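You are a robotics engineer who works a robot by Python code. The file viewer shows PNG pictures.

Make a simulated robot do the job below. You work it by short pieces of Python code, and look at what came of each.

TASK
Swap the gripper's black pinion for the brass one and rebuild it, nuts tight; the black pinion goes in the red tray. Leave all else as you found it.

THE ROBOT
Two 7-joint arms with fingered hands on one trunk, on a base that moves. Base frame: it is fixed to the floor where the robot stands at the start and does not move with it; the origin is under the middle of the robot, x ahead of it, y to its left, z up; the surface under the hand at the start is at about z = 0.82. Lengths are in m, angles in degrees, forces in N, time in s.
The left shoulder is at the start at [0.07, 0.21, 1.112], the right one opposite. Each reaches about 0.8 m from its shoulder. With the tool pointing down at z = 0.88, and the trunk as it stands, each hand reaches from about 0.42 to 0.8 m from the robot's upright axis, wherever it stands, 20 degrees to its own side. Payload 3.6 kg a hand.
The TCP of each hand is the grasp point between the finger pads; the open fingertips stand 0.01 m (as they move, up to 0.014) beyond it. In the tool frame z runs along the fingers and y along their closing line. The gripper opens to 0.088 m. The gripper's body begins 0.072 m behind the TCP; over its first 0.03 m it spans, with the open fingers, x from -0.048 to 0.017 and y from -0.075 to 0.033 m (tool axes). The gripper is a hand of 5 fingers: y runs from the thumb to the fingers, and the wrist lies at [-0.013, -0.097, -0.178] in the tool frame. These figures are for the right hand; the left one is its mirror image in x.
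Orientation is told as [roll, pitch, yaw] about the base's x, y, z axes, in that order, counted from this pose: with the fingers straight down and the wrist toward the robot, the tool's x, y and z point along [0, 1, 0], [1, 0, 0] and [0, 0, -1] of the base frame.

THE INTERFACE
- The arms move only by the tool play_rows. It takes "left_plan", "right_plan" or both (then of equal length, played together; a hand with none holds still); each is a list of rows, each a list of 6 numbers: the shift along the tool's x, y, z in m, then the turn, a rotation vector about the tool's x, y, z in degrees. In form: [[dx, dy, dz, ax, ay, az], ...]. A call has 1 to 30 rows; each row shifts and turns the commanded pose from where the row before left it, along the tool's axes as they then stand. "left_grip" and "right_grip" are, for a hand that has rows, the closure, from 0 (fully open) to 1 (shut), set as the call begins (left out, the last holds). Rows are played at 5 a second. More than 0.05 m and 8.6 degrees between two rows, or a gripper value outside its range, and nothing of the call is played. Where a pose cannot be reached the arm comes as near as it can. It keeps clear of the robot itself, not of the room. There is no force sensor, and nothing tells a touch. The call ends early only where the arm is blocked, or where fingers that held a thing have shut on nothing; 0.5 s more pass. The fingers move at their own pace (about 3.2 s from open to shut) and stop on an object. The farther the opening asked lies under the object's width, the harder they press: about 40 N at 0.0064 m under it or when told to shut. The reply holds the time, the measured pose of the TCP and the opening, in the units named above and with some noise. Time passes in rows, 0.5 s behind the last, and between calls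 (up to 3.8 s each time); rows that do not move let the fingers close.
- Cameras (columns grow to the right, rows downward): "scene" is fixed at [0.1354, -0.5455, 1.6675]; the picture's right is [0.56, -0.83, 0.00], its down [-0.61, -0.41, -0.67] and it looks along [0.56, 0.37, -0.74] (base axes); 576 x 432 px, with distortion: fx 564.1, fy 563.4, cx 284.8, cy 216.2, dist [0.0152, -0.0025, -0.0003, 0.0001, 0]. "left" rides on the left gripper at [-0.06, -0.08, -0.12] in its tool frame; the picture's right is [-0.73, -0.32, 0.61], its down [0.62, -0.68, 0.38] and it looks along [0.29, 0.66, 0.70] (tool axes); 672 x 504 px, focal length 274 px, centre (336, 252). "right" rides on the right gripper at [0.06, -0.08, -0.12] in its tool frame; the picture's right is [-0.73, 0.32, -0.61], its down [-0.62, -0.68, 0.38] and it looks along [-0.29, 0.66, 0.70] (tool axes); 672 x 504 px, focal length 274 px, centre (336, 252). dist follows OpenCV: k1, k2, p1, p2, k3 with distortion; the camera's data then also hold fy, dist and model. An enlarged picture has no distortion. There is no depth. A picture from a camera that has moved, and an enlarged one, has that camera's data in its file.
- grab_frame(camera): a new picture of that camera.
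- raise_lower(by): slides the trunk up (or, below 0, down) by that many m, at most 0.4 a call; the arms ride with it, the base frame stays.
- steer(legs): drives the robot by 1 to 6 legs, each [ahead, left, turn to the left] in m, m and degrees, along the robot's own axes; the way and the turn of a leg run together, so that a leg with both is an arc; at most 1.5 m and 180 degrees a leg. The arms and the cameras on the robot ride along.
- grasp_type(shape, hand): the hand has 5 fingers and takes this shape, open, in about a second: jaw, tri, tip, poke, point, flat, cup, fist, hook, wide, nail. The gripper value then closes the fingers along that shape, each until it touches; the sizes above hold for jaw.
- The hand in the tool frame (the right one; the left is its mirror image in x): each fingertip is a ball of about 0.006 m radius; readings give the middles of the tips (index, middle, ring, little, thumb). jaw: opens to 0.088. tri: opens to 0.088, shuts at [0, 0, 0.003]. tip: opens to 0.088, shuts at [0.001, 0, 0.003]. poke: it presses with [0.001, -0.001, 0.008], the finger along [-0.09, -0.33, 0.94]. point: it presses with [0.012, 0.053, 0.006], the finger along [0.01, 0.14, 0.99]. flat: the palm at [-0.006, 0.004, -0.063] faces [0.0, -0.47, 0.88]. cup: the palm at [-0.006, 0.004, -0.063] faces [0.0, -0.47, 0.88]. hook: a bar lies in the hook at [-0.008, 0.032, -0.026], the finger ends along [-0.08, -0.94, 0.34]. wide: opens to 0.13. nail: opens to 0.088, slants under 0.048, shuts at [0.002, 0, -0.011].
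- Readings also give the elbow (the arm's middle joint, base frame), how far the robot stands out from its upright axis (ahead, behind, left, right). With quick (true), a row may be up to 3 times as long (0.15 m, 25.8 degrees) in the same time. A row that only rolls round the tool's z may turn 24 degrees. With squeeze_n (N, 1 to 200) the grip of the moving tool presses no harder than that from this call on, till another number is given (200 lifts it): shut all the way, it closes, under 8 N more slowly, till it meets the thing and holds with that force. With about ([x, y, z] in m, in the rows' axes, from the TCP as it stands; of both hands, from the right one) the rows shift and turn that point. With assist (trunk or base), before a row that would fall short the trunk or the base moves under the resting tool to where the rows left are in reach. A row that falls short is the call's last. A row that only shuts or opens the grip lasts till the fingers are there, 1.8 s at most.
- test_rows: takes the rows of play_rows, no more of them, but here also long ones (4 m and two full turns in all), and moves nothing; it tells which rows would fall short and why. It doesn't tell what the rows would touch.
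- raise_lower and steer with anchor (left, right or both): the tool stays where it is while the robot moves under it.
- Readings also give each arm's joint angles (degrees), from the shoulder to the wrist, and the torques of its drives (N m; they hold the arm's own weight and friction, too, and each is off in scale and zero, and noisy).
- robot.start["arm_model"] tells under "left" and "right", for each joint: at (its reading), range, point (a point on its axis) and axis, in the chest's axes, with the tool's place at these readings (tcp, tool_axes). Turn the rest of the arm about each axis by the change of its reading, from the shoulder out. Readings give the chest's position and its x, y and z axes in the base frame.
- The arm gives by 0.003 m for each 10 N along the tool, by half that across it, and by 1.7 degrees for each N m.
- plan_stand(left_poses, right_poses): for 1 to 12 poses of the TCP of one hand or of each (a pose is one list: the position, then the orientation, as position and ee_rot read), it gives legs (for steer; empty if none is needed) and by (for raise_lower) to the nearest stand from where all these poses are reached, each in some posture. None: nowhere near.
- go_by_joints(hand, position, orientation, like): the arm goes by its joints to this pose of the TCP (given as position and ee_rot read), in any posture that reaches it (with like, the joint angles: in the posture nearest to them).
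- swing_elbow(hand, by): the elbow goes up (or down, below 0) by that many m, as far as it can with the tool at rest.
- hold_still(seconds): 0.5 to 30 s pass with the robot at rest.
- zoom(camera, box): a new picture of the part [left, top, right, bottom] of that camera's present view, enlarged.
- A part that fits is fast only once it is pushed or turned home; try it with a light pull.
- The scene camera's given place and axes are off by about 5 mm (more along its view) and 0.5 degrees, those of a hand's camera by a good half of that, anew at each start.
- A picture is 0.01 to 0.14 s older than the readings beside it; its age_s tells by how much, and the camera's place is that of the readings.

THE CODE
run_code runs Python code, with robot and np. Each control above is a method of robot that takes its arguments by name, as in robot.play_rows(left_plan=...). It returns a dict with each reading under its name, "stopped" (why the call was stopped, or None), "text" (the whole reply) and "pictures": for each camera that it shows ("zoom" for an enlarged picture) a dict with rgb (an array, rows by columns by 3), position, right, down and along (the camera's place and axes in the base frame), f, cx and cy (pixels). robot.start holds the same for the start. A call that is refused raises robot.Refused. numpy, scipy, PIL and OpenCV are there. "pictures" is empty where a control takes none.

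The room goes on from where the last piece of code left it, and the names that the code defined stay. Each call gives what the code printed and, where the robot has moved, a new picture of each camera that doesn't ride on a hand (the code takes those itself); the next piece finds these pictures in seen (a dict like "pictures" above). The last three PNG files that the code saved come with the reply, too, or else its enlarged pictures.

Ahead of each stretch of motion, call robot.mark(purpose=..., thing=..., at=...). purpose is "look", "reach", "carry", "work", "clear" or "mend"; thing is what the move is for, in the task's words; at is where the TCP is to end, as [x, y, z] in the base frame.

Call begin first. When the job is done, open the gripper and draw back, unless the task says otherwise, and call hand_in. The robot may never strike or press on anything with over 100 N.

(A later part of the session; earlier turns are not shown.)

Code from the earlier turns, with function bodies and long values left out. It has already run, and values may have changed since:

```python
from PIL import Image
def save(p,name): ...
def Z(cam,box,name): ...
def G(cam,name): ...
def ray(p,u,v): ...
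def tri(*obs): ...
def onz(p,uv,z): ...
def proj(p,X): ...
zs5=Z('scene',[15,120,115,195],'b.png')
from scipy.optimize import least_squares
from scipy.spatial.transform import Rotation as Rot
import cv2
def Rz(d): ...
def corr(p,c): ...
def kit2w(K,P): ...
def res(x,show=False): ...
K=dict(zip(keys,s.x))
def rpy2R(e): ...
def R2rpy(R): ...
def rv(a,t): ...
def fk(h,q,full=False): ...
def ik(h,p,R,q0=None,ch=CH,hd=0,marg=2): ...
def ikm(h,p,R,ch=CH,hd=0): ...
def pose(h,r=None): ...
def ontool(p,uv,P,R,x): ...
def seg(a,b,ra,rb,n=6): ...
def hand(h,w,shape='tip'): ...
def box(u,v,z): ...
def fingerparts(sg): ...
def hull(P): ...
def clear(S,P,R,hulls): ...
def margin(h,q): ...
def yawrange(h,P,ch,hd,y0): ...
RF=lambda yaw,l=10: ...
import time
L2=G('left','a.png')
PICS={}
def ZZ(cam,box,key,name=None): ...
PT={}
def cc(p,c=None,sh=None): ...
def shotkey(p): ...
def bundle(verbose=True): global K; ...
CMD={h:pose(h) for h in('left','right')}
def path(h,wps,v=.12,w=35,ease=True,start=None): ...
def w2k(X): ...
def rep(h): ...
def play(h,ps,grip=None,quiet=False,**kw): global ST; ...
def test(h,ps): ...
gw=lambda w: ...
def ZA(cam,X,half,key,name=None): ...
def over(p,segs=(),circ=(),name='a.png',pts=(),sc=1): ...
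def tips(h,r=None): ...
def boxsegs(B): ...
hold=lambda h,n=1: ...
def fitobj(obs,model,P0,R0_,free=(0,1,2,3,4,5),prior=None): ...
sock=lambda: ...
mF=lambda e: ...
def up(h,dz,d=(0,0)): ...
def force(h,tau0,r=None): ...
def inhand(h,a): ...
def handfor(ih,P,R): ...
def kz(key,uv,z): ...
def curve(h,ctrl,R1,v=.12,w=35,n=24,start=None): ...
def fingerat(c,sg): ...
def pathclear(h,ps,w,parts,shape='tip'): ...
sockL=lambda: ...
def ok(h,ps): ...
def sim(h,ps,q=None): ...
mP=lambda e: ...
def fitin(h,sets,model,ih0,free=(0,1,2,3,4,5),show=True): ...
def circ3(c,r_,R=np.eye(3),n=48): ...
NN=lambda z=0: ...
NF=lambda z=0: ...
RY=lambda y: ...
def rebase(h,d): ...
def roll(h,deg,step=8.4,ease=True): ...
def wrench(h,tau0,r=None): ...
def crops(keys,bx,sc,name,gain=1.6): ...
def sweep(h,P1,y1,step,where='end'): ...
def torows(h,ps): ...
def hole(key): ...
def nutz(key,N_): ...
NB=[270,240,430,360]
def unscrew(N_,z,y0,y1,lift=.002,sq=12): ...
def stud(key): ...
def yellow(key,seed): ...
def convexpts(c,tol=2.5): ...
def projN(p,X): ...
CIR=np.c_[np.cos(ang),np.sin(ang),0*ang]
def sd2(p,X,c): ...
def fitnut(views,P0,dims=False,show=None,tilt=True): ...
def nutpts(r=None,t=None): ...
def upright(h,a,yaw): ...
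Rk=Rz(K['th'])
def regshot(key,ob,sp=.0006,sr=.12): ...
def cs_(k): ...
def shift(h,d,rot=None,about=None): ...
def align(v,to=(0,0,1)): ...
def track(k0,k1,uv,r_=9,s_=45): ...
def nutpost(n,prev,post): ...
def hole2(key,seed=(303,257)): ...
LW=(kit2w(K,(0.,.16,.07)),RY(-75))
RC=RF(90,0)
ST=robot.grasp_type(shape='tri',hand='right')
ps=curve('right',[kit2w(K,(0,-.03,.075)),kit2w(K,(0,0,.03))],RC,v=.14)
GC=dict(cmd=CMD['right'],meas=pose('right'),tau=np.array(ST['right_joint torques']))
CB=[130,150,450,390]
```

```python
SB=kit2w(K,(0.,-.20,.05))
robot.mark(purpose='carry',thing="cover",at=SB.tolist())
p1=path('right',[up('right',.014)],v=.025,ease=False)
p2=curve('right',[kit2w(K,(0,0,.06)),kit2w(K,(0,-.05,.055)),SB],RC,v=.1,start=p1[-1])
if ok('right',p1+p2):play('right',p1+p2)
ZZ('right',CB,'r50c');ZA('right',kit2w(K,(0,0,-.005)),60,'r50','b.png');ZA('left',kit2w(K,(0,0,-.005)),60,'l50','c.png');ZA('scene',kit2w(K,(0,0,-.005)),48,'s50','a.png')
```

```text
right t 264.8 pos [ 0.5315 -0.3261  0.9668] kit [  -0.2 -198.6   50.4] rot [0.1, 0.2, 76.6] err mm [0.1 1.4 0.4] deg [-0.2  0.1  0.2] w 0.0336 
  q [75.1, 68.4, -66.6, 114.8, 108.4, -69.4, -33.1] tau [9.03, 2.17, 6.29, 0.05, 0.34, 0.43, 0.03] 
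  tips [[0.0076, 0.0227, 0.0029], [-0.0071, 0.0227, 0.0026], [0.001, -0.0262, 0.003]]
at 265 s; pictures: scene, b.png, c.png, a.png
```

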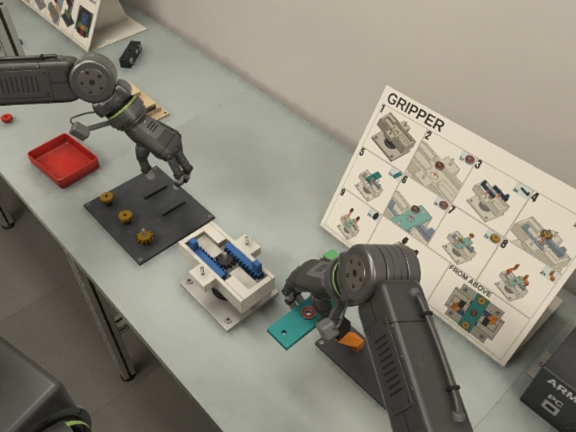

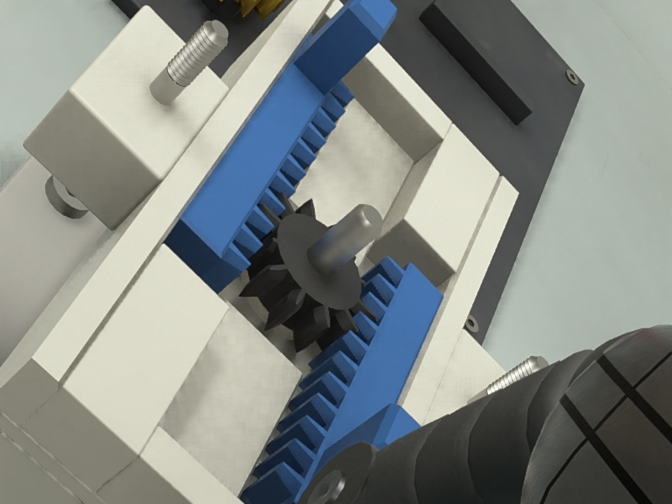

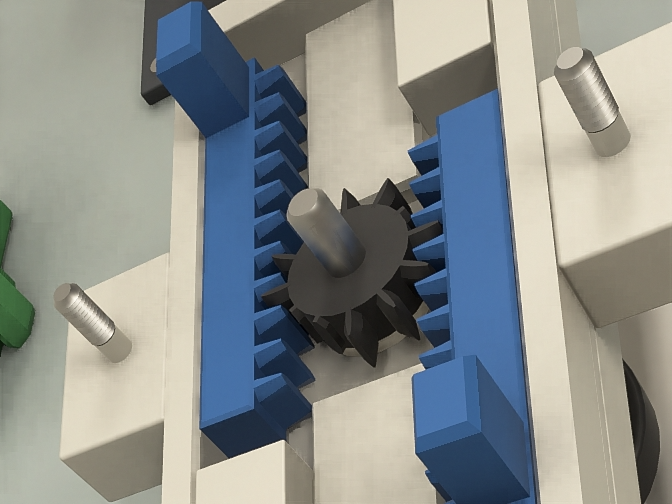

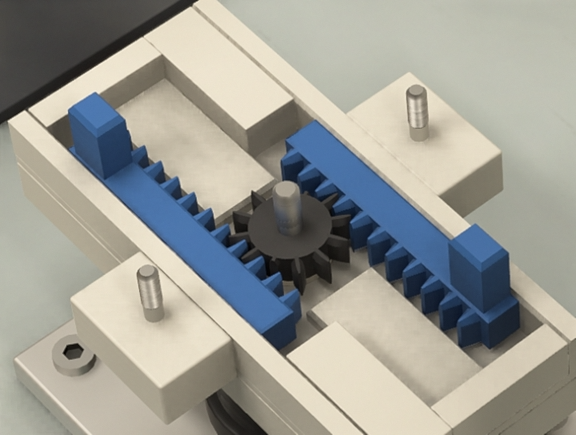

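```python
regshot('l50',[('0,0,hs',304,202),('-n,0,.012',570,57),('n,0,.012',63,292)])
regshot('r50',[('0,0,hs',372,216),('-n,0,.012',221,31),('bfl',572,76),('hu,hv,hz',518,193),('-hu,-hv,hz',32,358)])
for n,uvs in(('shaft',((304,202),(372,216),(286,188))),('studN',((570,57),(221,31),(148,271))),('studF',((63,292),(542,363),(417,91)))):
    X,e=tri(*[(cs_(k),uv) for k,uv in zip(('l50','r50','s50'),uvs)]);print(n,w2k(X)*1e3,e)
def rect(key,C,R=None,half=.03,n=480,gain=1.5,gam=1):
    R=Rk if R is None else R;g=np.linspace(half,-half,n);U,V=np.meshgrid(g,g,indexing='ij')
    X=C+np.c_[U.ravel(),V.ravel(),0*U.ravel()]@R.T;uv=(projN(cs_(key),X)-.5).astype(np.float32).reshape(n,n,2)
    im=cv2.remap(PICS[key]['rgb'],uv[...,0],uv[...,1],cv2.INTER_CUBIC);return np.clip(255*(im/255.)**gam*gain,0,255).astype(np.uint8)
def spokes(im,ph=0,half=.03):
    im=im.copy();n=len(im);c=np.array([n/2-.5]*2);s=n/2/half
    for k in range(12):
        t=np.radians(ph+30*k);d=np.array([-np.sin(t),-np.cos(t)]);cv2.line(im,tuple((c+d*.009*s).round().astype(int)),tuple((c+d*.019*s).round().astype(int)),(255,0,255),1,cv2.LINE_AA)
    cv2.circle(im,tuple(c.round().astype(int)),int(.012*s),(0,255,255),1,cv2.LINE_AA);return im
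Cg=kit2w(K,(0,0,-.0085))
Image.fromarray(np.hstack([spokes(rect(k,Cg,gain=1.1,gam=.6)) for k in('l50','s50','r50')])).save('a.png')
Cb=PT['brass']-[0,0,.016]
Image.fromarray(np.hstack([spokes(rect(k,Cb,gain=1)) for k in('l31','l42w','l44b')])).save('b.png')
```

```text
l50 shot [-0.1  0.5  0.1] [-0.07 -0.05  0.08] res [-1.4  0.4  0.9  0.6  0.3 -0.8]
r50 shot [ 0.5 -0.5  0.1] [-0.08  0.06 -0.04] res [ 0.6  1.1 -2.3 -0.7  0.5  1.7 -0.3 -1.6  1.9 -0.2]
shaft [-0.1601  0.1583  7.7419] [0.0002, 0.0001, 0.0003]
studN [-47.8296   0.057   12.2326] [0.0002, 0.0002, 0.0]
studF [48.0569  0.0993 12.0773] [0.0001, 0.0003, 0.0003]
at 265 s; pictures: a.png, b.png
```

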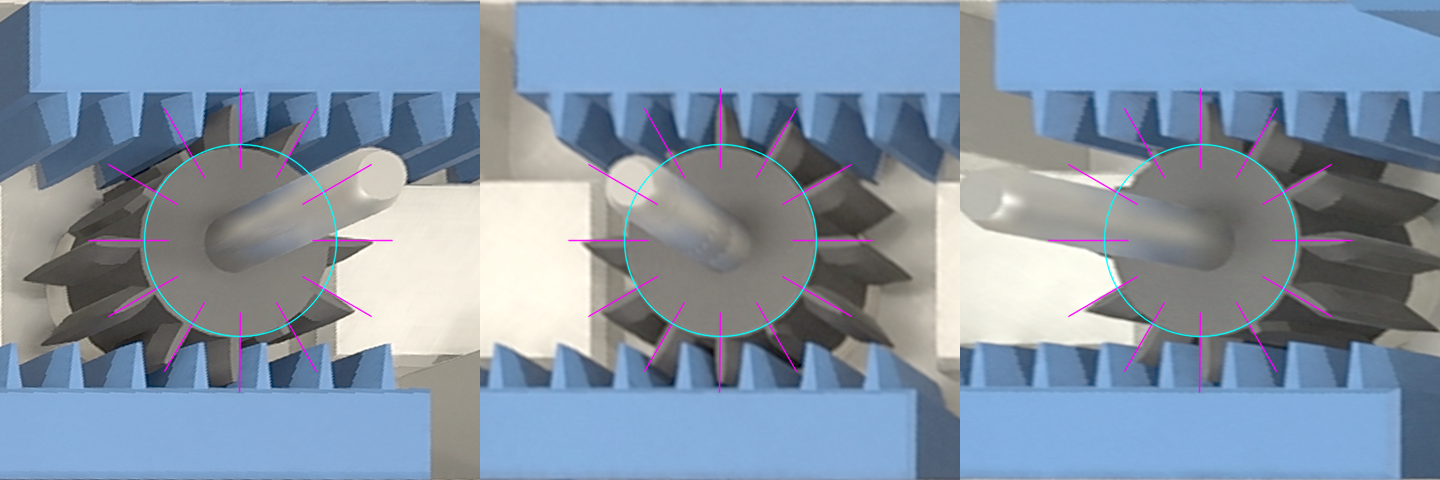

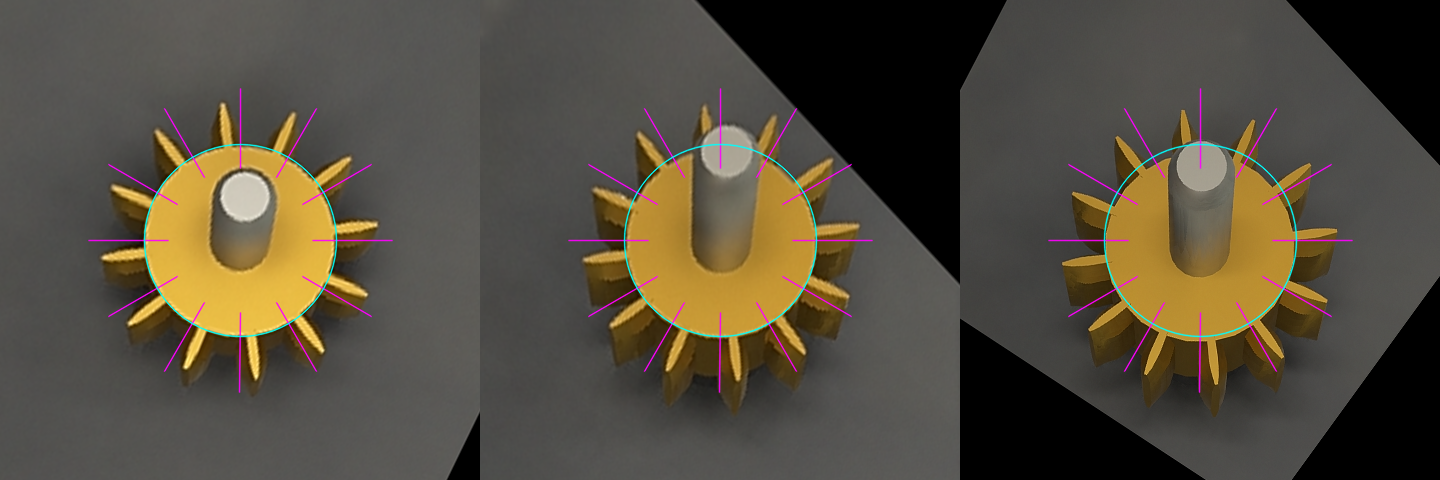

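```python
robot.mark(purpose='reach',thing="black pinion",at=kit2w(K,(0,0,.004)).tolist())
ST=robot.grasp_type(shape='tip',hand='left')
p1=curve('left',[kit2w(K,(0,.01,.075)),kit2w(K,(0,0,.025))],RY(-50),v=.085)
p2=path('left',[(kit2w(K,(0,0,.0045)),RY(-50))],v=.025,start=p1[-1])
if ok('left',p1+p2):
    play('left',p1+p2,grip=gw(.022))
    ZZ('left',NB,'l51','c.png');ZA('right',kit2w(K,(0,0,-.005)),60,'r51','b.png');ZA('scene',kit2w(K,(0,0,-.005)),48,'s51','a.png')
```

```text
left t 270.5 pos [ 0.5791 -0.1349  0.9194] kit [ 1.2 -1.6  3. ] rot [-0.1, 0.2, -50.0] err mm [ 0.8 -1.8 -1.5] deg [0.1 0.2 0. ] w 0.0216 
  q [118.2, 22.8, -125.9, 110.0, 79.3, -29.1, 46.0] tau [12.47, 1.51, 4.73, -1.94, -0.17, 0.33, -0.07] 
  tips [[-0.0007, 0.0173, 0.0035], [0.007, -0.0031, -0.0386], [-0.0004, -0.0169, 0.0028]]
at 270 s; pictures: scene, c.png, b.png, a.png
```

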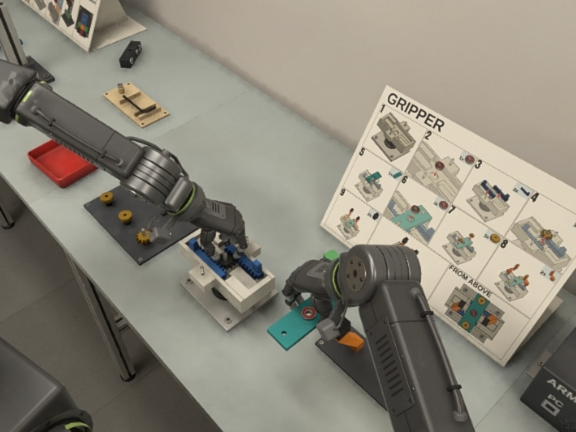

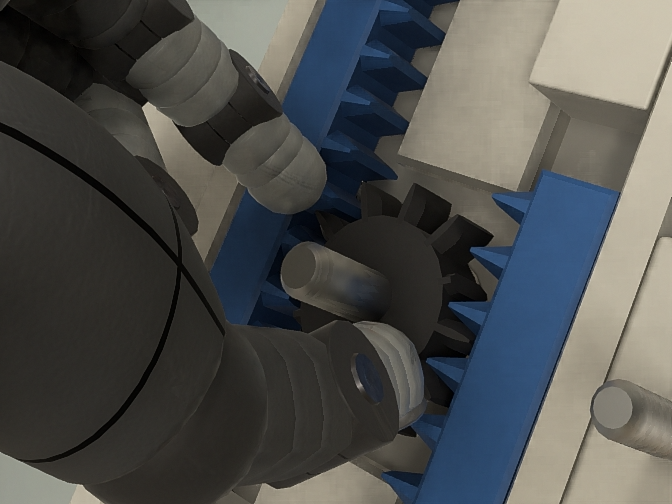

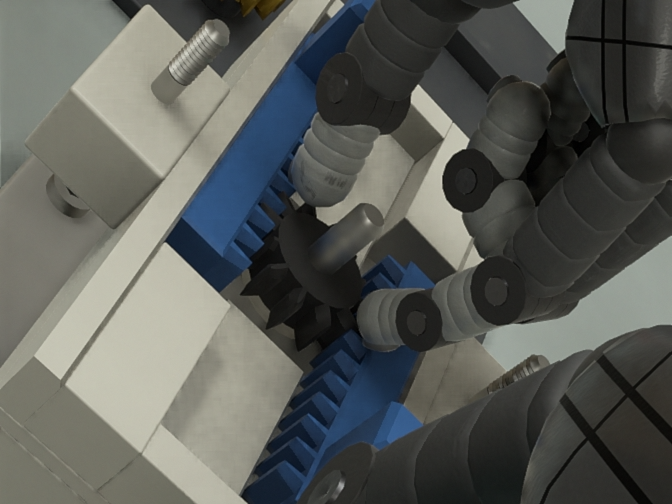

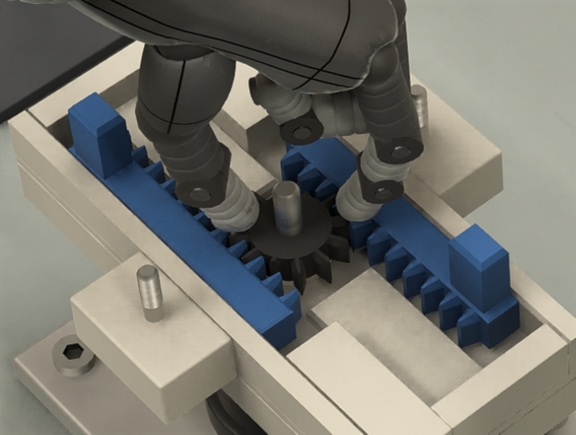

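```python
play('left',[shift('left',[-.0003,.0007,.0005])]+[shift('left',[-.0003,.0007,.0005])]*5,grip=1,squeeze_n=10)
GP=dict(cmd=CMD['left'],meas=pose('left'),tau=np.array(ST['left_joint torques']))
def look3(n,X,hs=48,hr=60):
    ZZ('left',NB,'l'+n,'c.png');ZA('right',X,hr,'r'+n,'b.png');ZA('scene',X,hs,'s'+n,'a.png')
look3('52',kit2w(K,(0,0,-.005)))
```

```text
left t 273.3 pos [ 0.578  -0.1354  0.9208] kit [ 0.2 -2.3  4.4] rot [-0.1, 0.2, -50.0] err mm [-0.  -3.  -0.6] deg [0.1 0.2 0. ] w 0.0038 
  q [119.3, 22.4, -126.9, 110.1, 80.1, -28.1, 46.0] tau [12.76, 1.36, 4.9, -1.61, -0.21, 0.26, 0.0] 
  tips [[-0.0004, 0.0074, 0.0036], [0.0071, -0.0016, -0.0484], [-0.0006, -0.0077, 0.0019]]
at 273 s; pictures: scene, c.png, b.png, a.png
```

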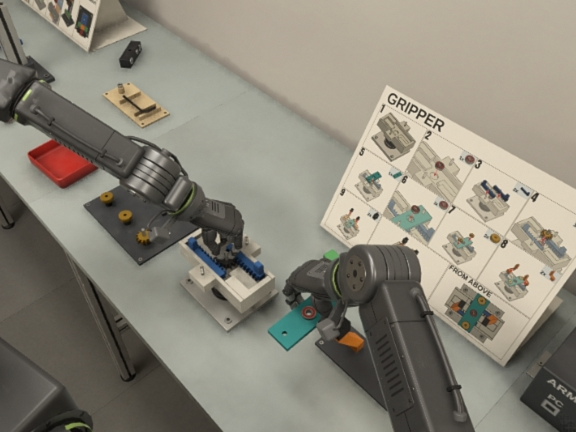

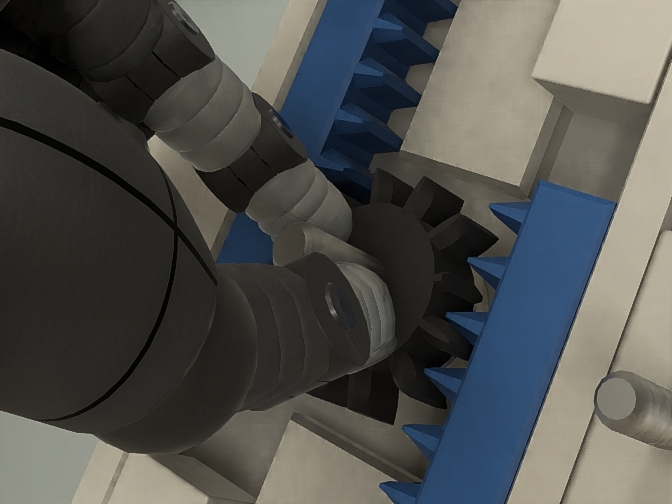

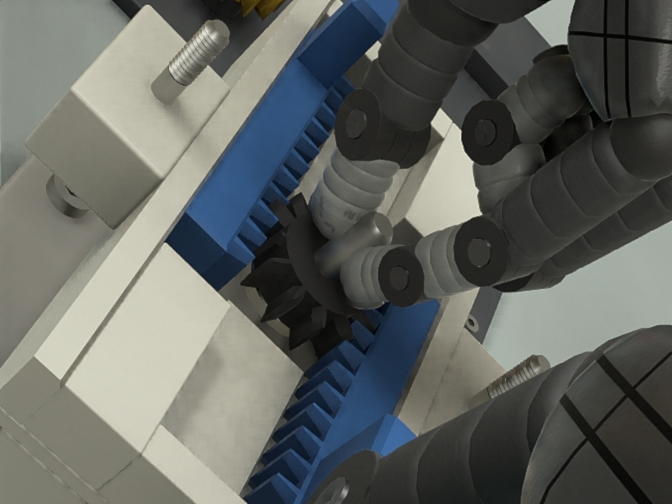

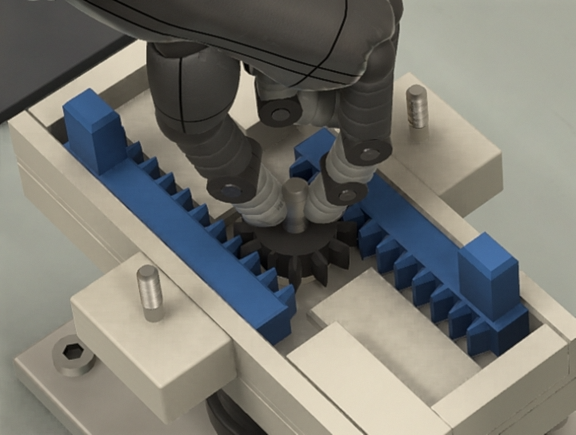

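```python
robot.mark(purpose='carry',thing="black pinion",at=[.637,.372,.86])
p1=path('left',[up('left',.014)],v=.012,ease=False)
play('left',p1+path('left',[up('left',.04)],v=.025,start=p1[-1]))
look3('53',kit2w(K,(0,0,.005)));ZZ('left',[270,210,530,405],'l53w','c.png')
```

```text
left t 276.6 pos [ 0.5779 -0.134   0.961 ] kit [-0.2 -1.  44.6] rot [-0.2, 0.2, -49.6] err mm [-0.1 -1.6 -0.4] deg [0.  0.3 0.4] w 0.0013 
  q [123.0, 24.3, -123.6, 110.3, 89.3, -32.0, 39.4] tau [11.98, 1.03, 4.83, -2.32, -0.27, 0.34, -0.04] 
  tips [[-0.0011, 0.0093, 0.0034], [0.0071, -0.0016, -0.0484], [-0.0009, -0.0071, 0.0025]]
at 277 s; pictures: scene, b.png, a.png, c.png
```

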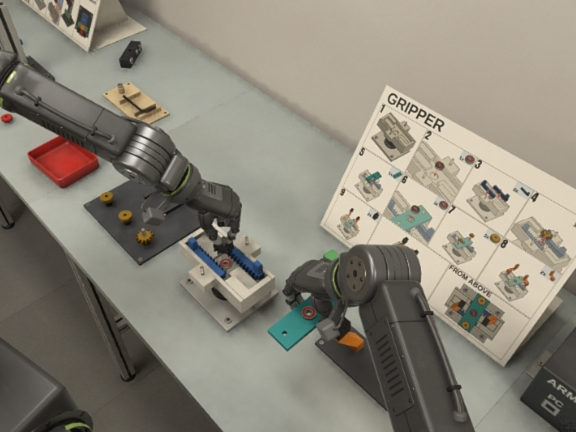

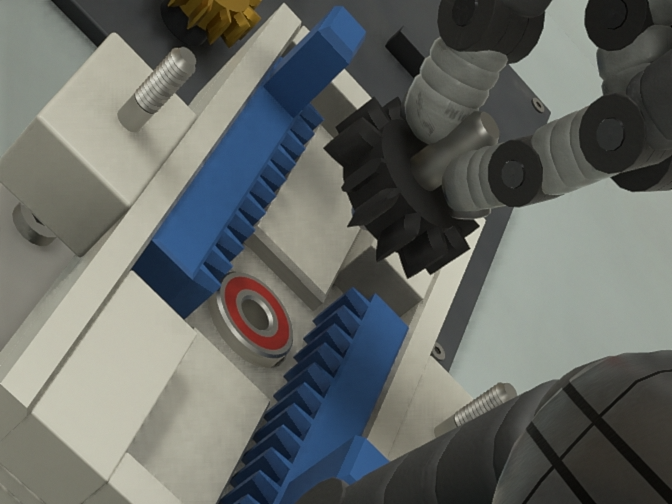

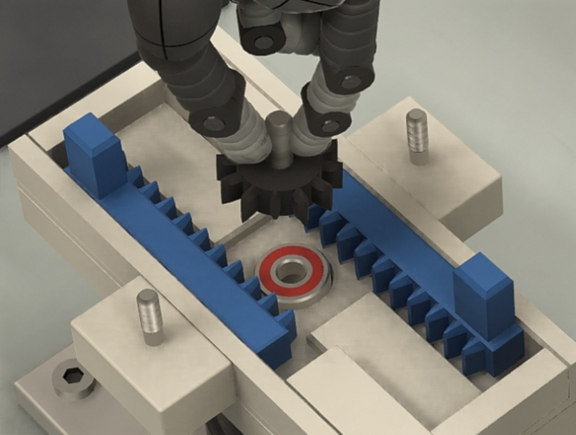

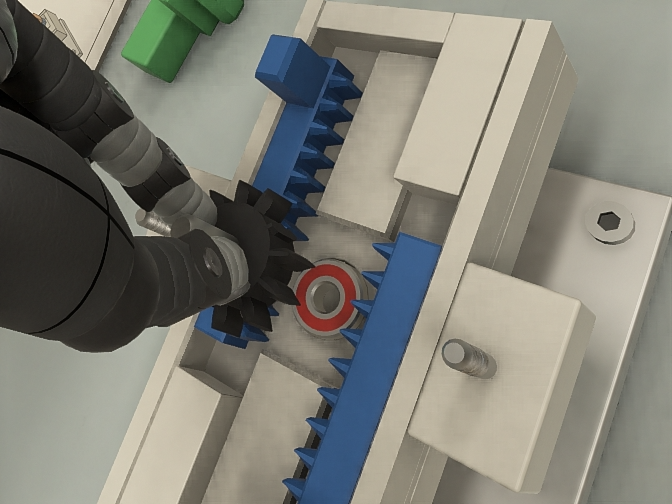

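```python
PICS['L2']=dict(L2,cam='left');PICS['zs5']=dict(zs5,cam='scene')
for a_,b_ in(((316,427),(473,212)),((258,444),(288,77)),((326,496),(253,346))):print(tri((cs_('L2'),a_),(cs_('zs5'),b_)))
TC=np.mean([onz(cs_('zs5'),uv,.85) for uv in[(70,198),(288,77),(473,212),(253,346)]],0);print(TC)
ps=curve('left',[CMD['left'][0]+[0,.15,.02],TC+[0,-.03,.13],TC+[0,0,.035]],RY(0),v=.16)
if ok('left',ps+[(TC,RY(0))]):
    play('left',ps)
    ZZ('left',[200,130,600,430],'l54','c.png');ZA('scene',TC,56,'s54','a.png');ZA('right',TC,56,'r54','b.png')
    ZA('scene',kit2w(K,(0,0,-.005)),48,'s54k');ZA('right',kit2w(K,(0,0,-.005)),60,'r54k')
```

```text
(array([0.661 , 0.261 , 0.8827]), [0.0064, 0.0064])
(array([0.7005, 0.4249, 0.847 ]), [0.0005, 0.0005])
(array([0.585 , 0.3007, 0.8532]), [0.0081, 0.0081])
[0.6431 0.3689 0.85  ]
left t 281.5 pos [0.644  0.3701 0.8823] kit [-54.4 504.5 -34.1] rot [0.0, 0.3, 0.2] err mm [ 0.9  1.2 -2.7] deg [-0.   0.3  0.2] w 0.0031 
  q [108.1, 76.1, -121.8, 84.0, 90.0, -39.9, 9.6] tau [9.14, -3.39, 6.18, -0.91, -0.2, 0.36, -0.01] 
  tips [[-0.0011, 0.0067, 0.0029], [0.0071, -0.0016, -0.0484], [-0.0003, -0.0094, 0.0027]]
at 281 s; pictures: scene, c.png, a.png, b.png
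```

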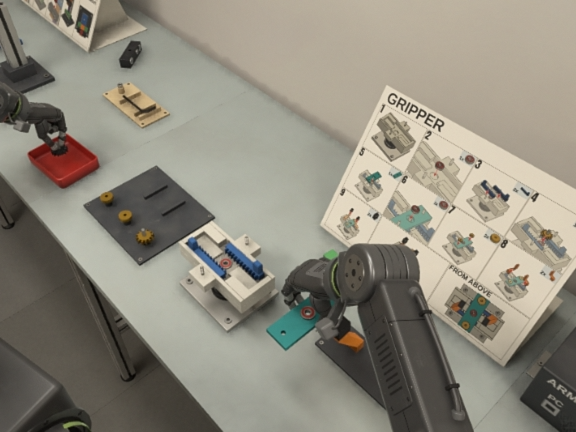

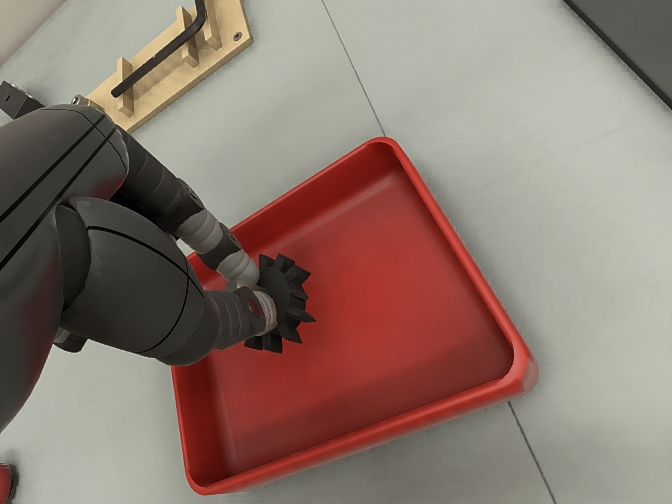

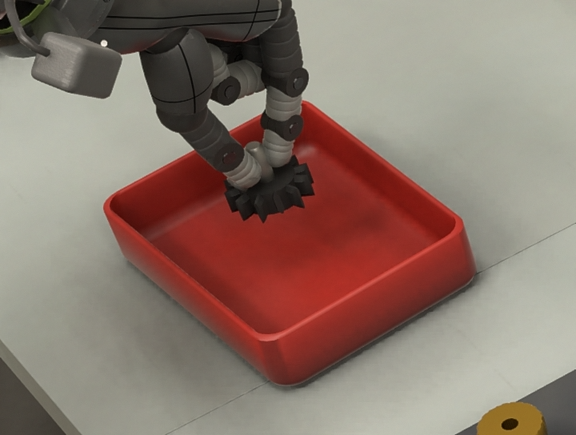

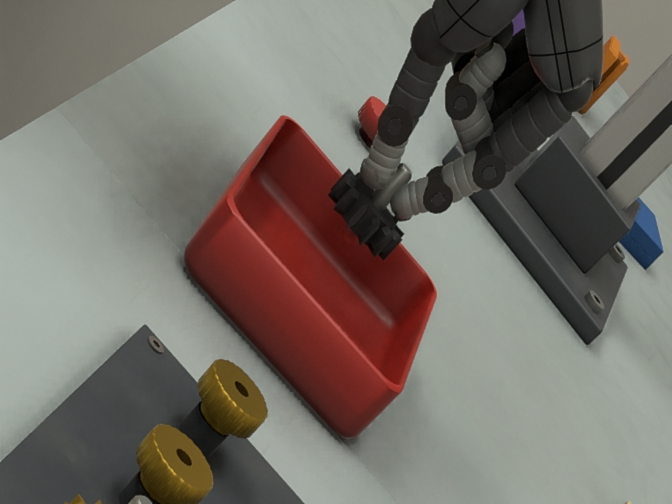

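```python
crops(['r54'],(310,150,440,280),5,'c.png',2)
tau0=np.array(ST['left_joint torques'])
play('left',path('left',[(np.r_[TC[:2],.8555],RY(0))],v=.025));print(wrench('left',tau0))
ZZ('left',NB,'l55','b.png');ZA('scene',TC,56,'s55','a.png')
```

```text
left t 283.3 pos [0.6415 0.3667 0.853 ] kit [-56.  500.6 -63.4] rot [0.0, 0.3, 0.2] err mm [-1.6 -2.2 -2.5] deg [-0.   0.3  0.2] w 0.0031 
  q [103.8, 75.3, -122.4, 83.4, 89.2, -35.1, 10.6] tau [8.61, -2.19, 5.57, -0.54, -0.12, 0.44, -0.06] 
  tips [[-0.0011, 0.0067, 0.0029], [0.0071, -0.0016, -0.0484], [-0.0003, -0.0094, 0.0027]]  
[-4.76 -1.43 -0.67  0.13 -0.98 -0.09]
at 283 s; pictures: scene, c.png, b.png, a.png
```

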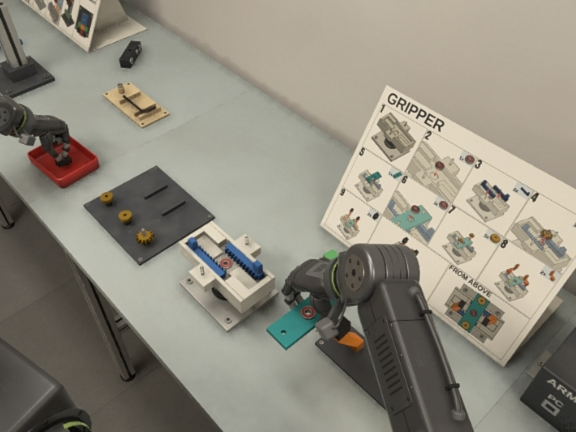

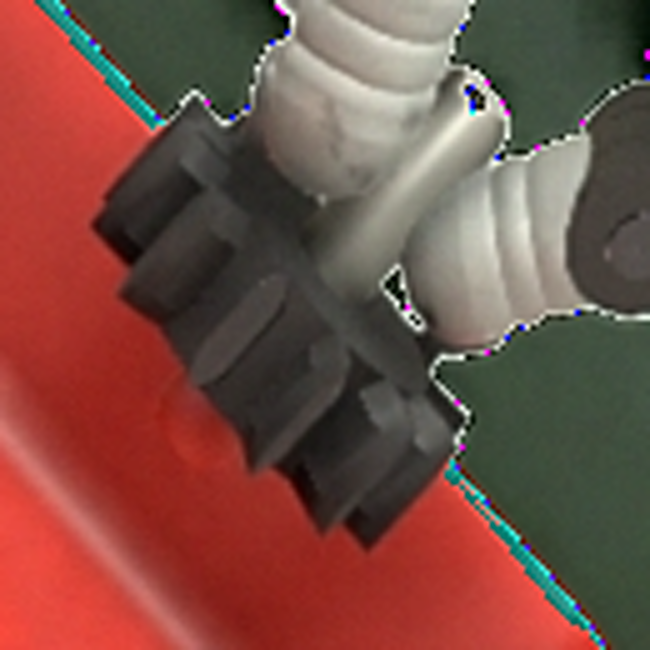

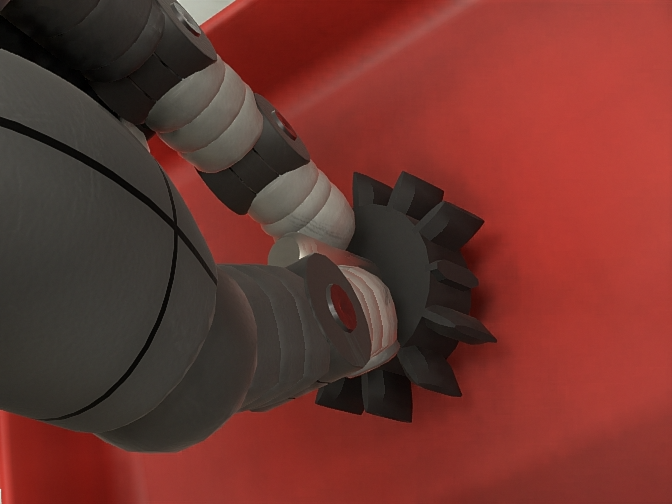

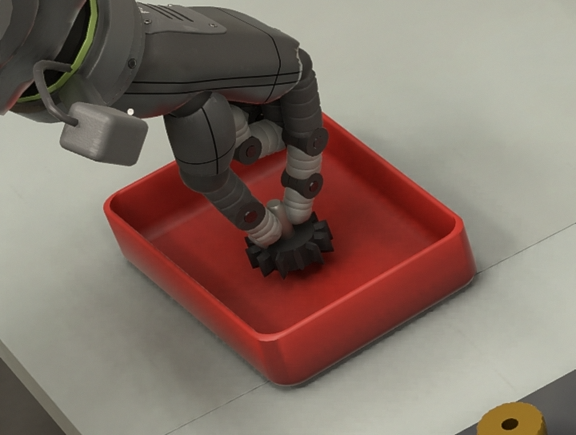

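```python
def crops(keys,bx,sc,name,gain=1.6):
    Image.fromarray(np.hstack([cv2.resize(np.clip(PICS[k]['rgb'][bx[1]:bx[3],bx[0]:bx[2]]*float(gain),0,255).astype(np.uint8),None,fx=sc,fy=sc,interpolation=cv2.INTER_CUBIC) for k in keys])).save(name)
GD=dict(t=.010,rt=.0173,rh=.0118)
def gearparts(t=None):
    t=t or GD['t'];P=[np.r_[CIR[::2]*GD['rh'],CIR[::2]*GD['rh']-[0,0,t]]]
    tooth=np.array([[r_,s_*w_*k_,z] for r_,w_ in((.011,.0013),(.014,.0016),(GD['rt'],.0004)) for s_ in(-1,1) for z,k_ in((0,.4),(-.003,1),(-t+.003,1),(-t,.4))])
    return P+[tooth@Rz(30*i).T for i in range(12)]
def gsd(p,P,R,c,parts): return np.min([sd2(p,P+x@R.T,c) for x in parts],0)
def fitgear(data,P0,phs=(0,10,20),tops=(),R0_=None,free_t=False,show=None,hs=.016):
    best=None
    for ph in phs:
        Rb=(Rk if R0_ is None else R0_)@Rz(ph)
        un=lambda x:(P0+x[:3],Rot.from_rotvec(x[3:6]).as_matrix()@Rb)
        def f(x):
            P,R=un(x);parts=gearparts(GD['t']+(x[6] if free_t else 0));r=[gsd(cs_(k),P,R,c,parts)+.5 for k,c in data]
            r+=[np.repeat(proj(cs_(k),P+R[:,2]*hs)-uv,12) for k,uv in tops];return np.r_[np.concatenate(r),x[6]*10]
        s=least_squares(f,np.zeros(7),x_scale=[1e-3]*3+[.05]*3+[1e-3],loss='soft_l1',f_scale=1,max_nfev=20)
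        s=least_squares(f,s.x,x_scale=[1e-3]*3+[.05]*3+[1e-3],loss='cauchy',f_scale=1.2,max_nfev=15)
        if best is None or s.cost<best[0]:best=(s.cost,un(s.x),s)
    P,R=best[1];s=best[2];Q=Rk.T@R;n=Q[:,2];Q0=align(n)@Q
    print('gear top kit',(w2k(P)*1e3).round(1),'axis lean u,v',np.degrees(n[:2]).round(1),'phase',round((np.degrees(np.arctan2(Q0[1,0],Q0[0,0]))+15)%30-15,1),'dt',round(s.x[6]*1e3,1),'med',np.median(abs(s.fun)).round(2))
    if show:
        t=GD['t']+s.x[6];sg=circ3(P,GD['rh'],R)+circ3(P+R[:,2]*hs,.0032,R)+[(P+R@Rz(30*i)@[GD['rt'],0,0],P+R@Rz(30*i)@e) for i in range(12) for e in([GD['rt'],0,-t],[GD['rh'],0,0])]
        for k,nm in show:over(PICS[k],sg,name=nm)
    return P,R
def brasspts(key,P,step=4):
    m,c=yellow(key,proj(cs_(key),P));return c[::step]
def darkpts(key,keep,step=4):
    im=cv2.GaussianBlur(PICS[key]['rgb'].astype(float),(0,0),.6);m=(im[...,0]<1.75*im[...,1]).astype(np.uint8)
    c=np.concatenate([x[:,0] for x in cv2.findContours(m,cv2.RETR_LIST,cv2.CHAIN_APPROX_NONE)[0] if len(x)>60])+.5;return c[keep(c[:,0],c[:,1])][::step]
t=time.time()
aB=fitgear([(k,brasspts(k,Cb,6)) for k in('l42w','r42')],Cb,(7,),[('l42w',(306,29)),('r42',(285,349))],free_t=True,show=[('l42w','a.png')]);print(time.time()-t)
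P,R=pose('left')
a=fitgear([('l55',darkpts('l55',lambda u,v:((u>358)&(v>160))|((u>314)&(v>395))))],P-[0,0,.012],tops=[('l55',(287,252)),('s55',(274,205))],show=[('l55','b.png'),('s55','c.png')])
print('in tool',R.T@(a[0]-P),np.degrees(R.T@a[1][:,2]))
```

```text
gear top kit [-49.9 192.1 -70.6] axis lean u,v [0.3 0.1] phase 7.0 dt 0.6 med 0.52
0.3609616756439209
gear top kit [-57.  502.9 -76.1] axis lean u,v [0.4 2.5] phase -9.9 dt 0.0 med 0.51
in tool [ 0.0024 -0.0003  0.0127] [  2.3626   0.6773 -57.243 ]
at 283 s; pictures: a.png, b.png, c.png
```

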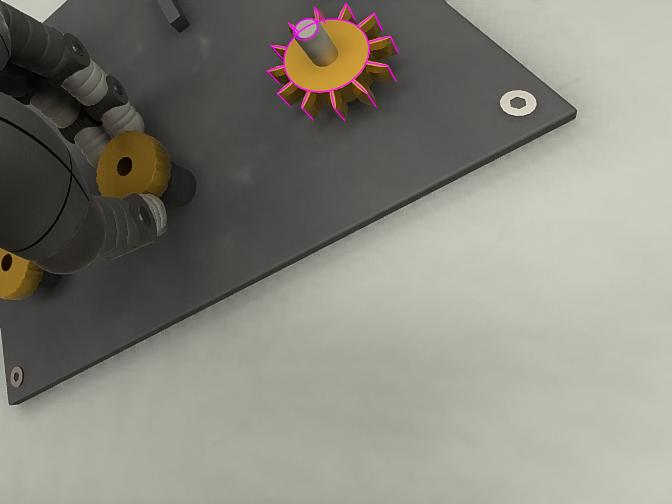

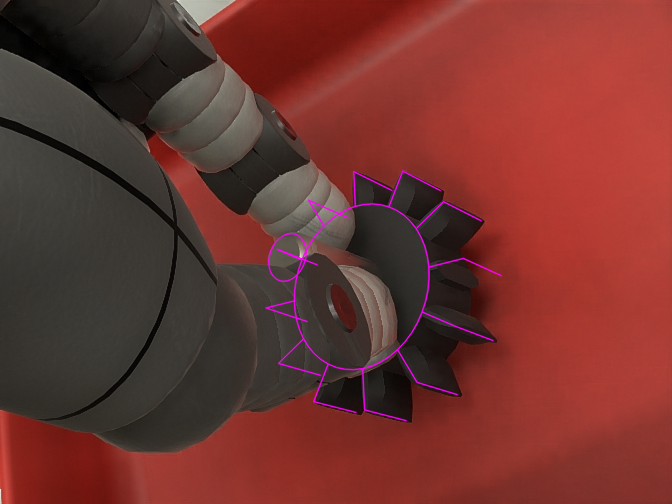

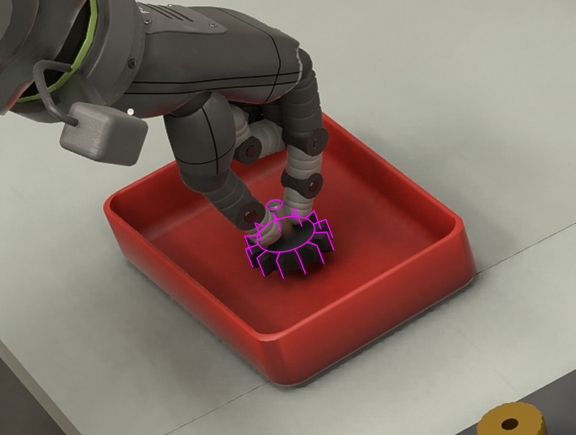

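```python
robot.mark(purpose='clear',thing="black pinion",at=up('left',.04)[0].tolist())
play('left',hold('left')+path('left',[up('left',.04)],v=.07,ease=False),grip=gw(.024),quiet=True)
PB=aB[0]+[0,0,.0128]
robot.mark(purpose='reach',thing="brass pinion",at=PB.tolist())
p1=curve('left',[CMD['left'][0]+[0,-.03,.04],PB+[0,.02,.09],PB+[0,0,.022]],RY(-15),v=.15)
play('left',p1+path('left',[(PB,RY(-15))],v=.022,start=p1[-1]))
look3('56',aB[0],hr=56)
ZA('scene',TC,56,'s56t','b.png')
regshot('r54k',[(n,*track('r50','r54k',(u,v),14,15)) for n,u,v in[('-n,0,.012',221,31),('bfl',572,76),('hu,hv,hz',518,193),('-hu,-hv,hz',32,358)]])
regshot('l53w',[('-n,0,.012',453,353),('-bu,-bv,bz',609,222),('-hu,-hv,hz',552,21)])
Image.fromarray(np.hstack([spokes(rect(k,kit2w(K,(0,0,-.0073)),gain=1)) for k in('l53w','s54k','r54k')])).save('a.png')
X,e=tri((cs_('l53w'),(325,295)),(cs_('s53'),(291,271)),(cs_('r53'),(259,315)));print('lower bearing',w2k(X)*1e3,e);save(PICS['l56'],'c.png')
```

```text
left t 290.7 pos [0.5726 0.0649 0.8589] kit [-52.1 191.1 -57.5] rot [0.1, -0.1, -14.6] err mm [-2.4 -0.4  0.3] deg [ 0.1 -0.1  0.4] w 0.023 
  q [102.6, 58.6, -120.1, 125.1, 47.0, -51.6, 70.0] tau [9.32, -0.06, 5.38, 0.16, -0.48, 0.21, -0.03] 
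  tips [[-0.0003, 0.0177, 0.0019], [0.0072, -0.0023, -0.039], [-0.0007, -0.0187, 0.0029]]  
r54k shot [-0.2  0.4  0.2] [-0.16  0.04 -0.11] res [-2.3 -0.3  0.8  1.3 -0.  -1.4  1.6  0.9]
l53w shot [ 0.2  1.3 -0.4] [-0.15 -0.04 -0.03] res [ 1.2  1.4 -0.4 -0.7 -1.   0.2]
lower bearing [ -0.1652  -0.021  -18.9822] [0.0003, 0.0006, 0.0004]
at 291 s; pictures: scene, b.png, a.png, c.png
```

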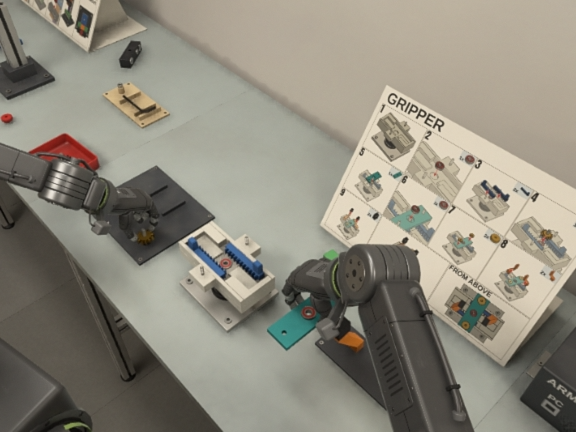

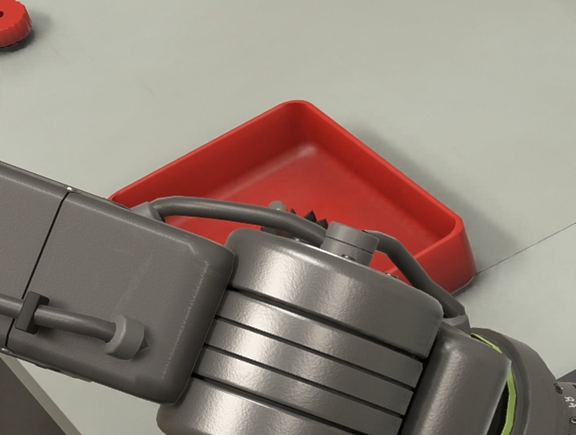

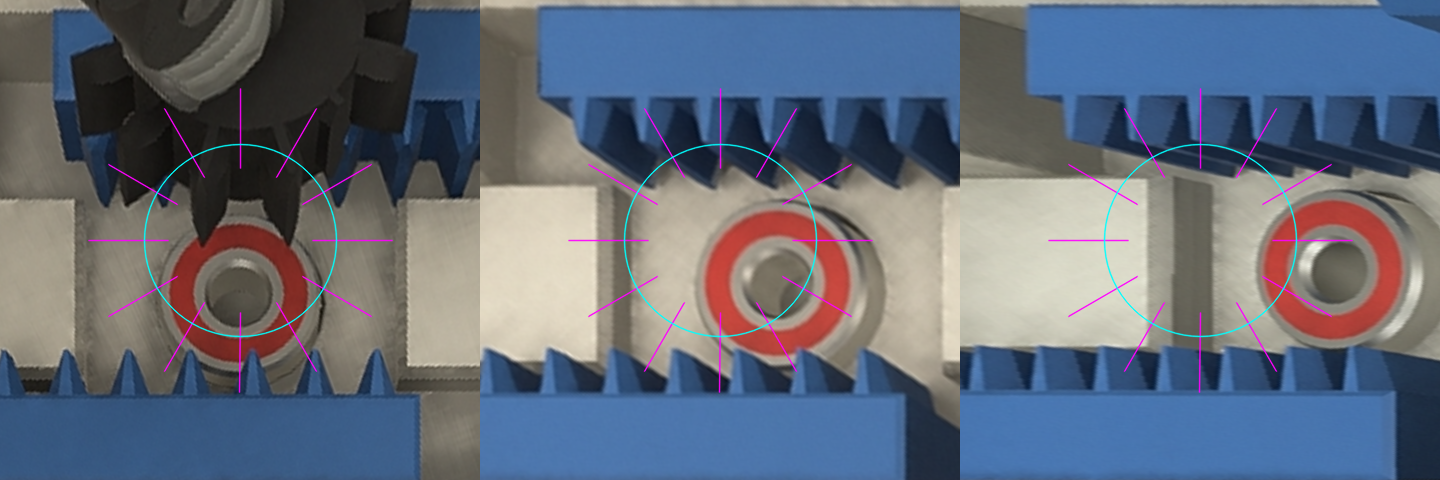

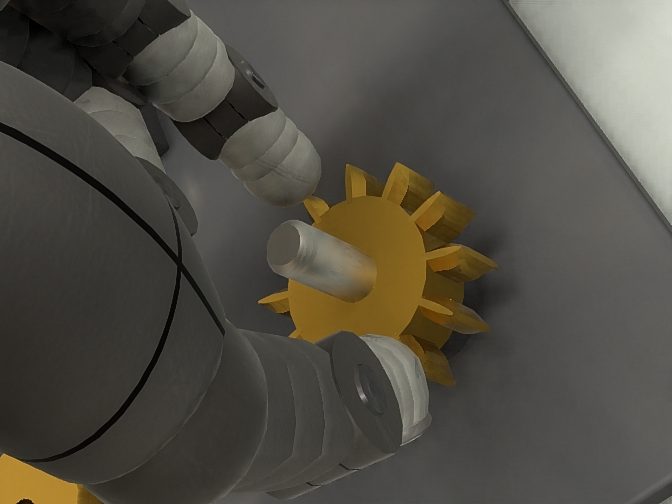

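```python
play('left',[shift('left',Rk@[.0010,.0012,0])])
P,R=pose('left');off=R.T@(aB[0]-P);print('gear in tool',off)
if abs(off[0]+.0005)<.0013:
    play('left',hold('left',3),grip=1,squeeze_n=10)
    ZZ('left',NB,'l57')
    robot.mark(purpose='carry',thing="brass pinion",at=kit2w(K,(0,0,.004)).tolist())
    p1=path('left',[up('left',.010)],v=.015,ease=False)
    play('left',p1+path('left',[up('left',.035)],v=.04,start=p1[-1]))
    look3('58',aB[0]+[0,0,.02],hr=56)
```

```text
left t 291.5 pos [0.5746 0.0657 0.8582] kit [-50.3 192.3 -58.2] rot [0.1, -0.1, -14.6] err mm [-1.6 -0.6 -0.4] deg [ 0.1 -0.1  0.4] w 0.023 
  q [102.5, 58.5, -120.1, 124.8, 47.1, -51.4, 69.8] tau [10.11, -0.26, 4.87, 0.02, -0.38, 0.16, -0.06] 
  tips [[-0.0003, 0.0177, 0.0019], [0.0072, -0.0023, -0.039], [-0.0007, -0.0187, 0.0029]]  
gear in tool [-0.0003  0.0004  0.0124]
left t 293.6 pos [0.5747 0.0661 0.8583] kit [-50.3 192.7 -58.1] rot [0.1, -0.1, -14.6] err mm [-1.5 -0.2 -0.3] deg [ 0.1 -0.1  0.4] w 0.002 
  q [102.5, 58.5, -120.1, 124.8, 47.1, -51.4, 69.8] tau [10.13, -0.15, 5.33, 0.04, -0.54, 0.16, -0.09] 
  tips [[-0.0012, 0.0069, 0.0027], [0.0067, -0.0024, -0.0484], [-0.0006, -0.0076, 0.0027]]  
left t 295.8 pos [0.5751 0.0657 0.8923] kit [-49.8 192.4 -24.1] rot [0.1, -0.1, -14.6] err mm [-1.1 -0.6 -1.3] deg [ 0.1 -0.1  0.4] w 0.002 
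  q [106.8, 59.5, -117.9, 125.9, 54.0, -53.9, 65.8] tau [10.3, -1.12, 5.61, -0.4, -0.48, 0.1, -0.07] 
  tips [[-0.0012, 0.0069, 0.0027], [0.0072, -0.0012, -0.0491], [-0.0006, -0.0076, 0.0027]]
at 296 s; pictures: scene, c.png, b.png, a.png
```

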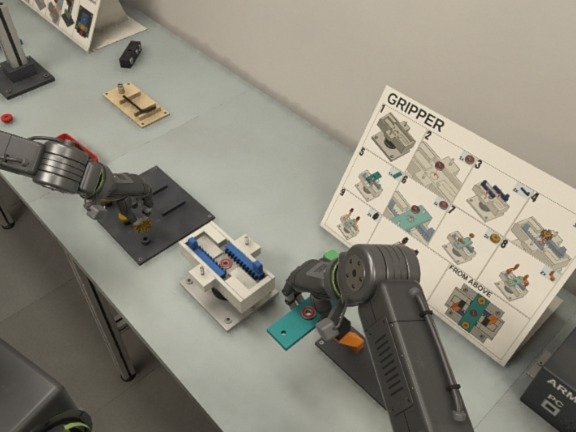

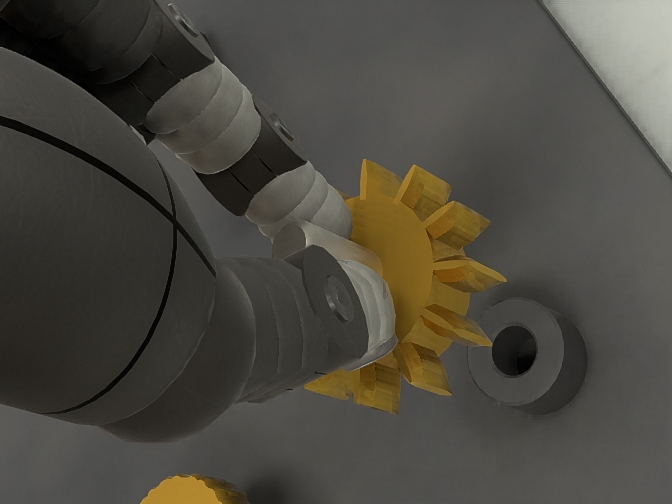

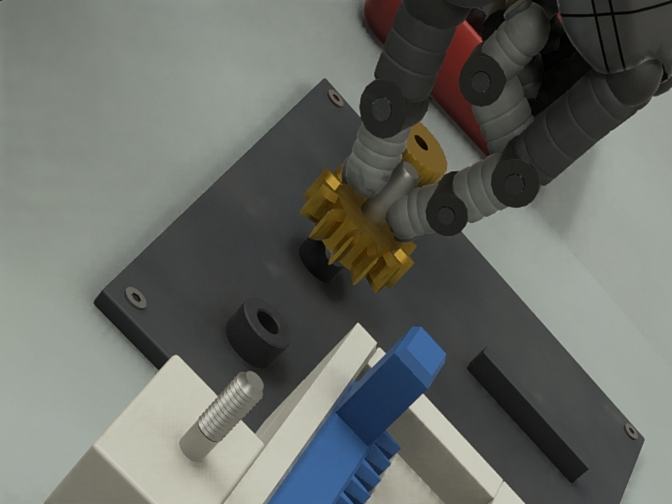

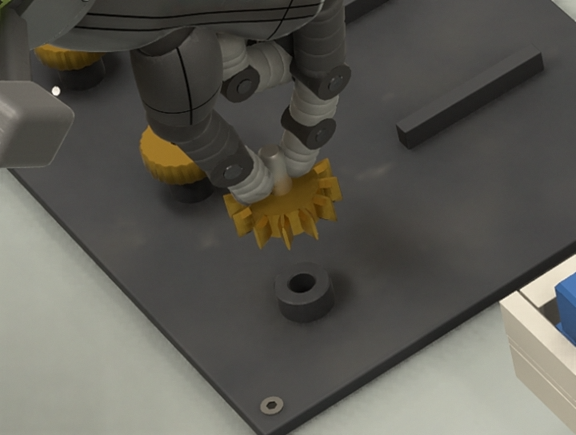

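```python
GD['t']=.0105
regshot('r58',[('bnr',136,297),('bnl',336,98),('bfl',631,430),('-n,0,.012',254,383)])
P,R=pose('left');G0=P-[0,0,.0125]
a=fitgear([(k,brasspts(k,G0,4)) for k in('l58','s58','r58')],G0,tops=[('l58',(288,241)),('s58',(270,152)),('r58',(410,170))],show=[('l58','a.png'),('s58','b.png'),('r58','c.png')])
IHB=inhand('left',a);print(IHB[0],np.degrees(IHB[1][:,2]))
```

```text
r58 shot [ 0.5 -0.2 -0.2] [-0.13  0.04  0.05] res [ 0.1  0.3 -1.1 -0.5  0.7  1.5  0.5 -0.8]
gear top kit [-49.  190.2 -35.2] axis lean u,v [ 1. -0.] phase 0.0 dt 0.0 med 1.58
[-0.0023  0.0009  0.0111] [  0.0925   1.0584 -57.2859]
at 296 s; pictures: a.png, b.png, c.png
```

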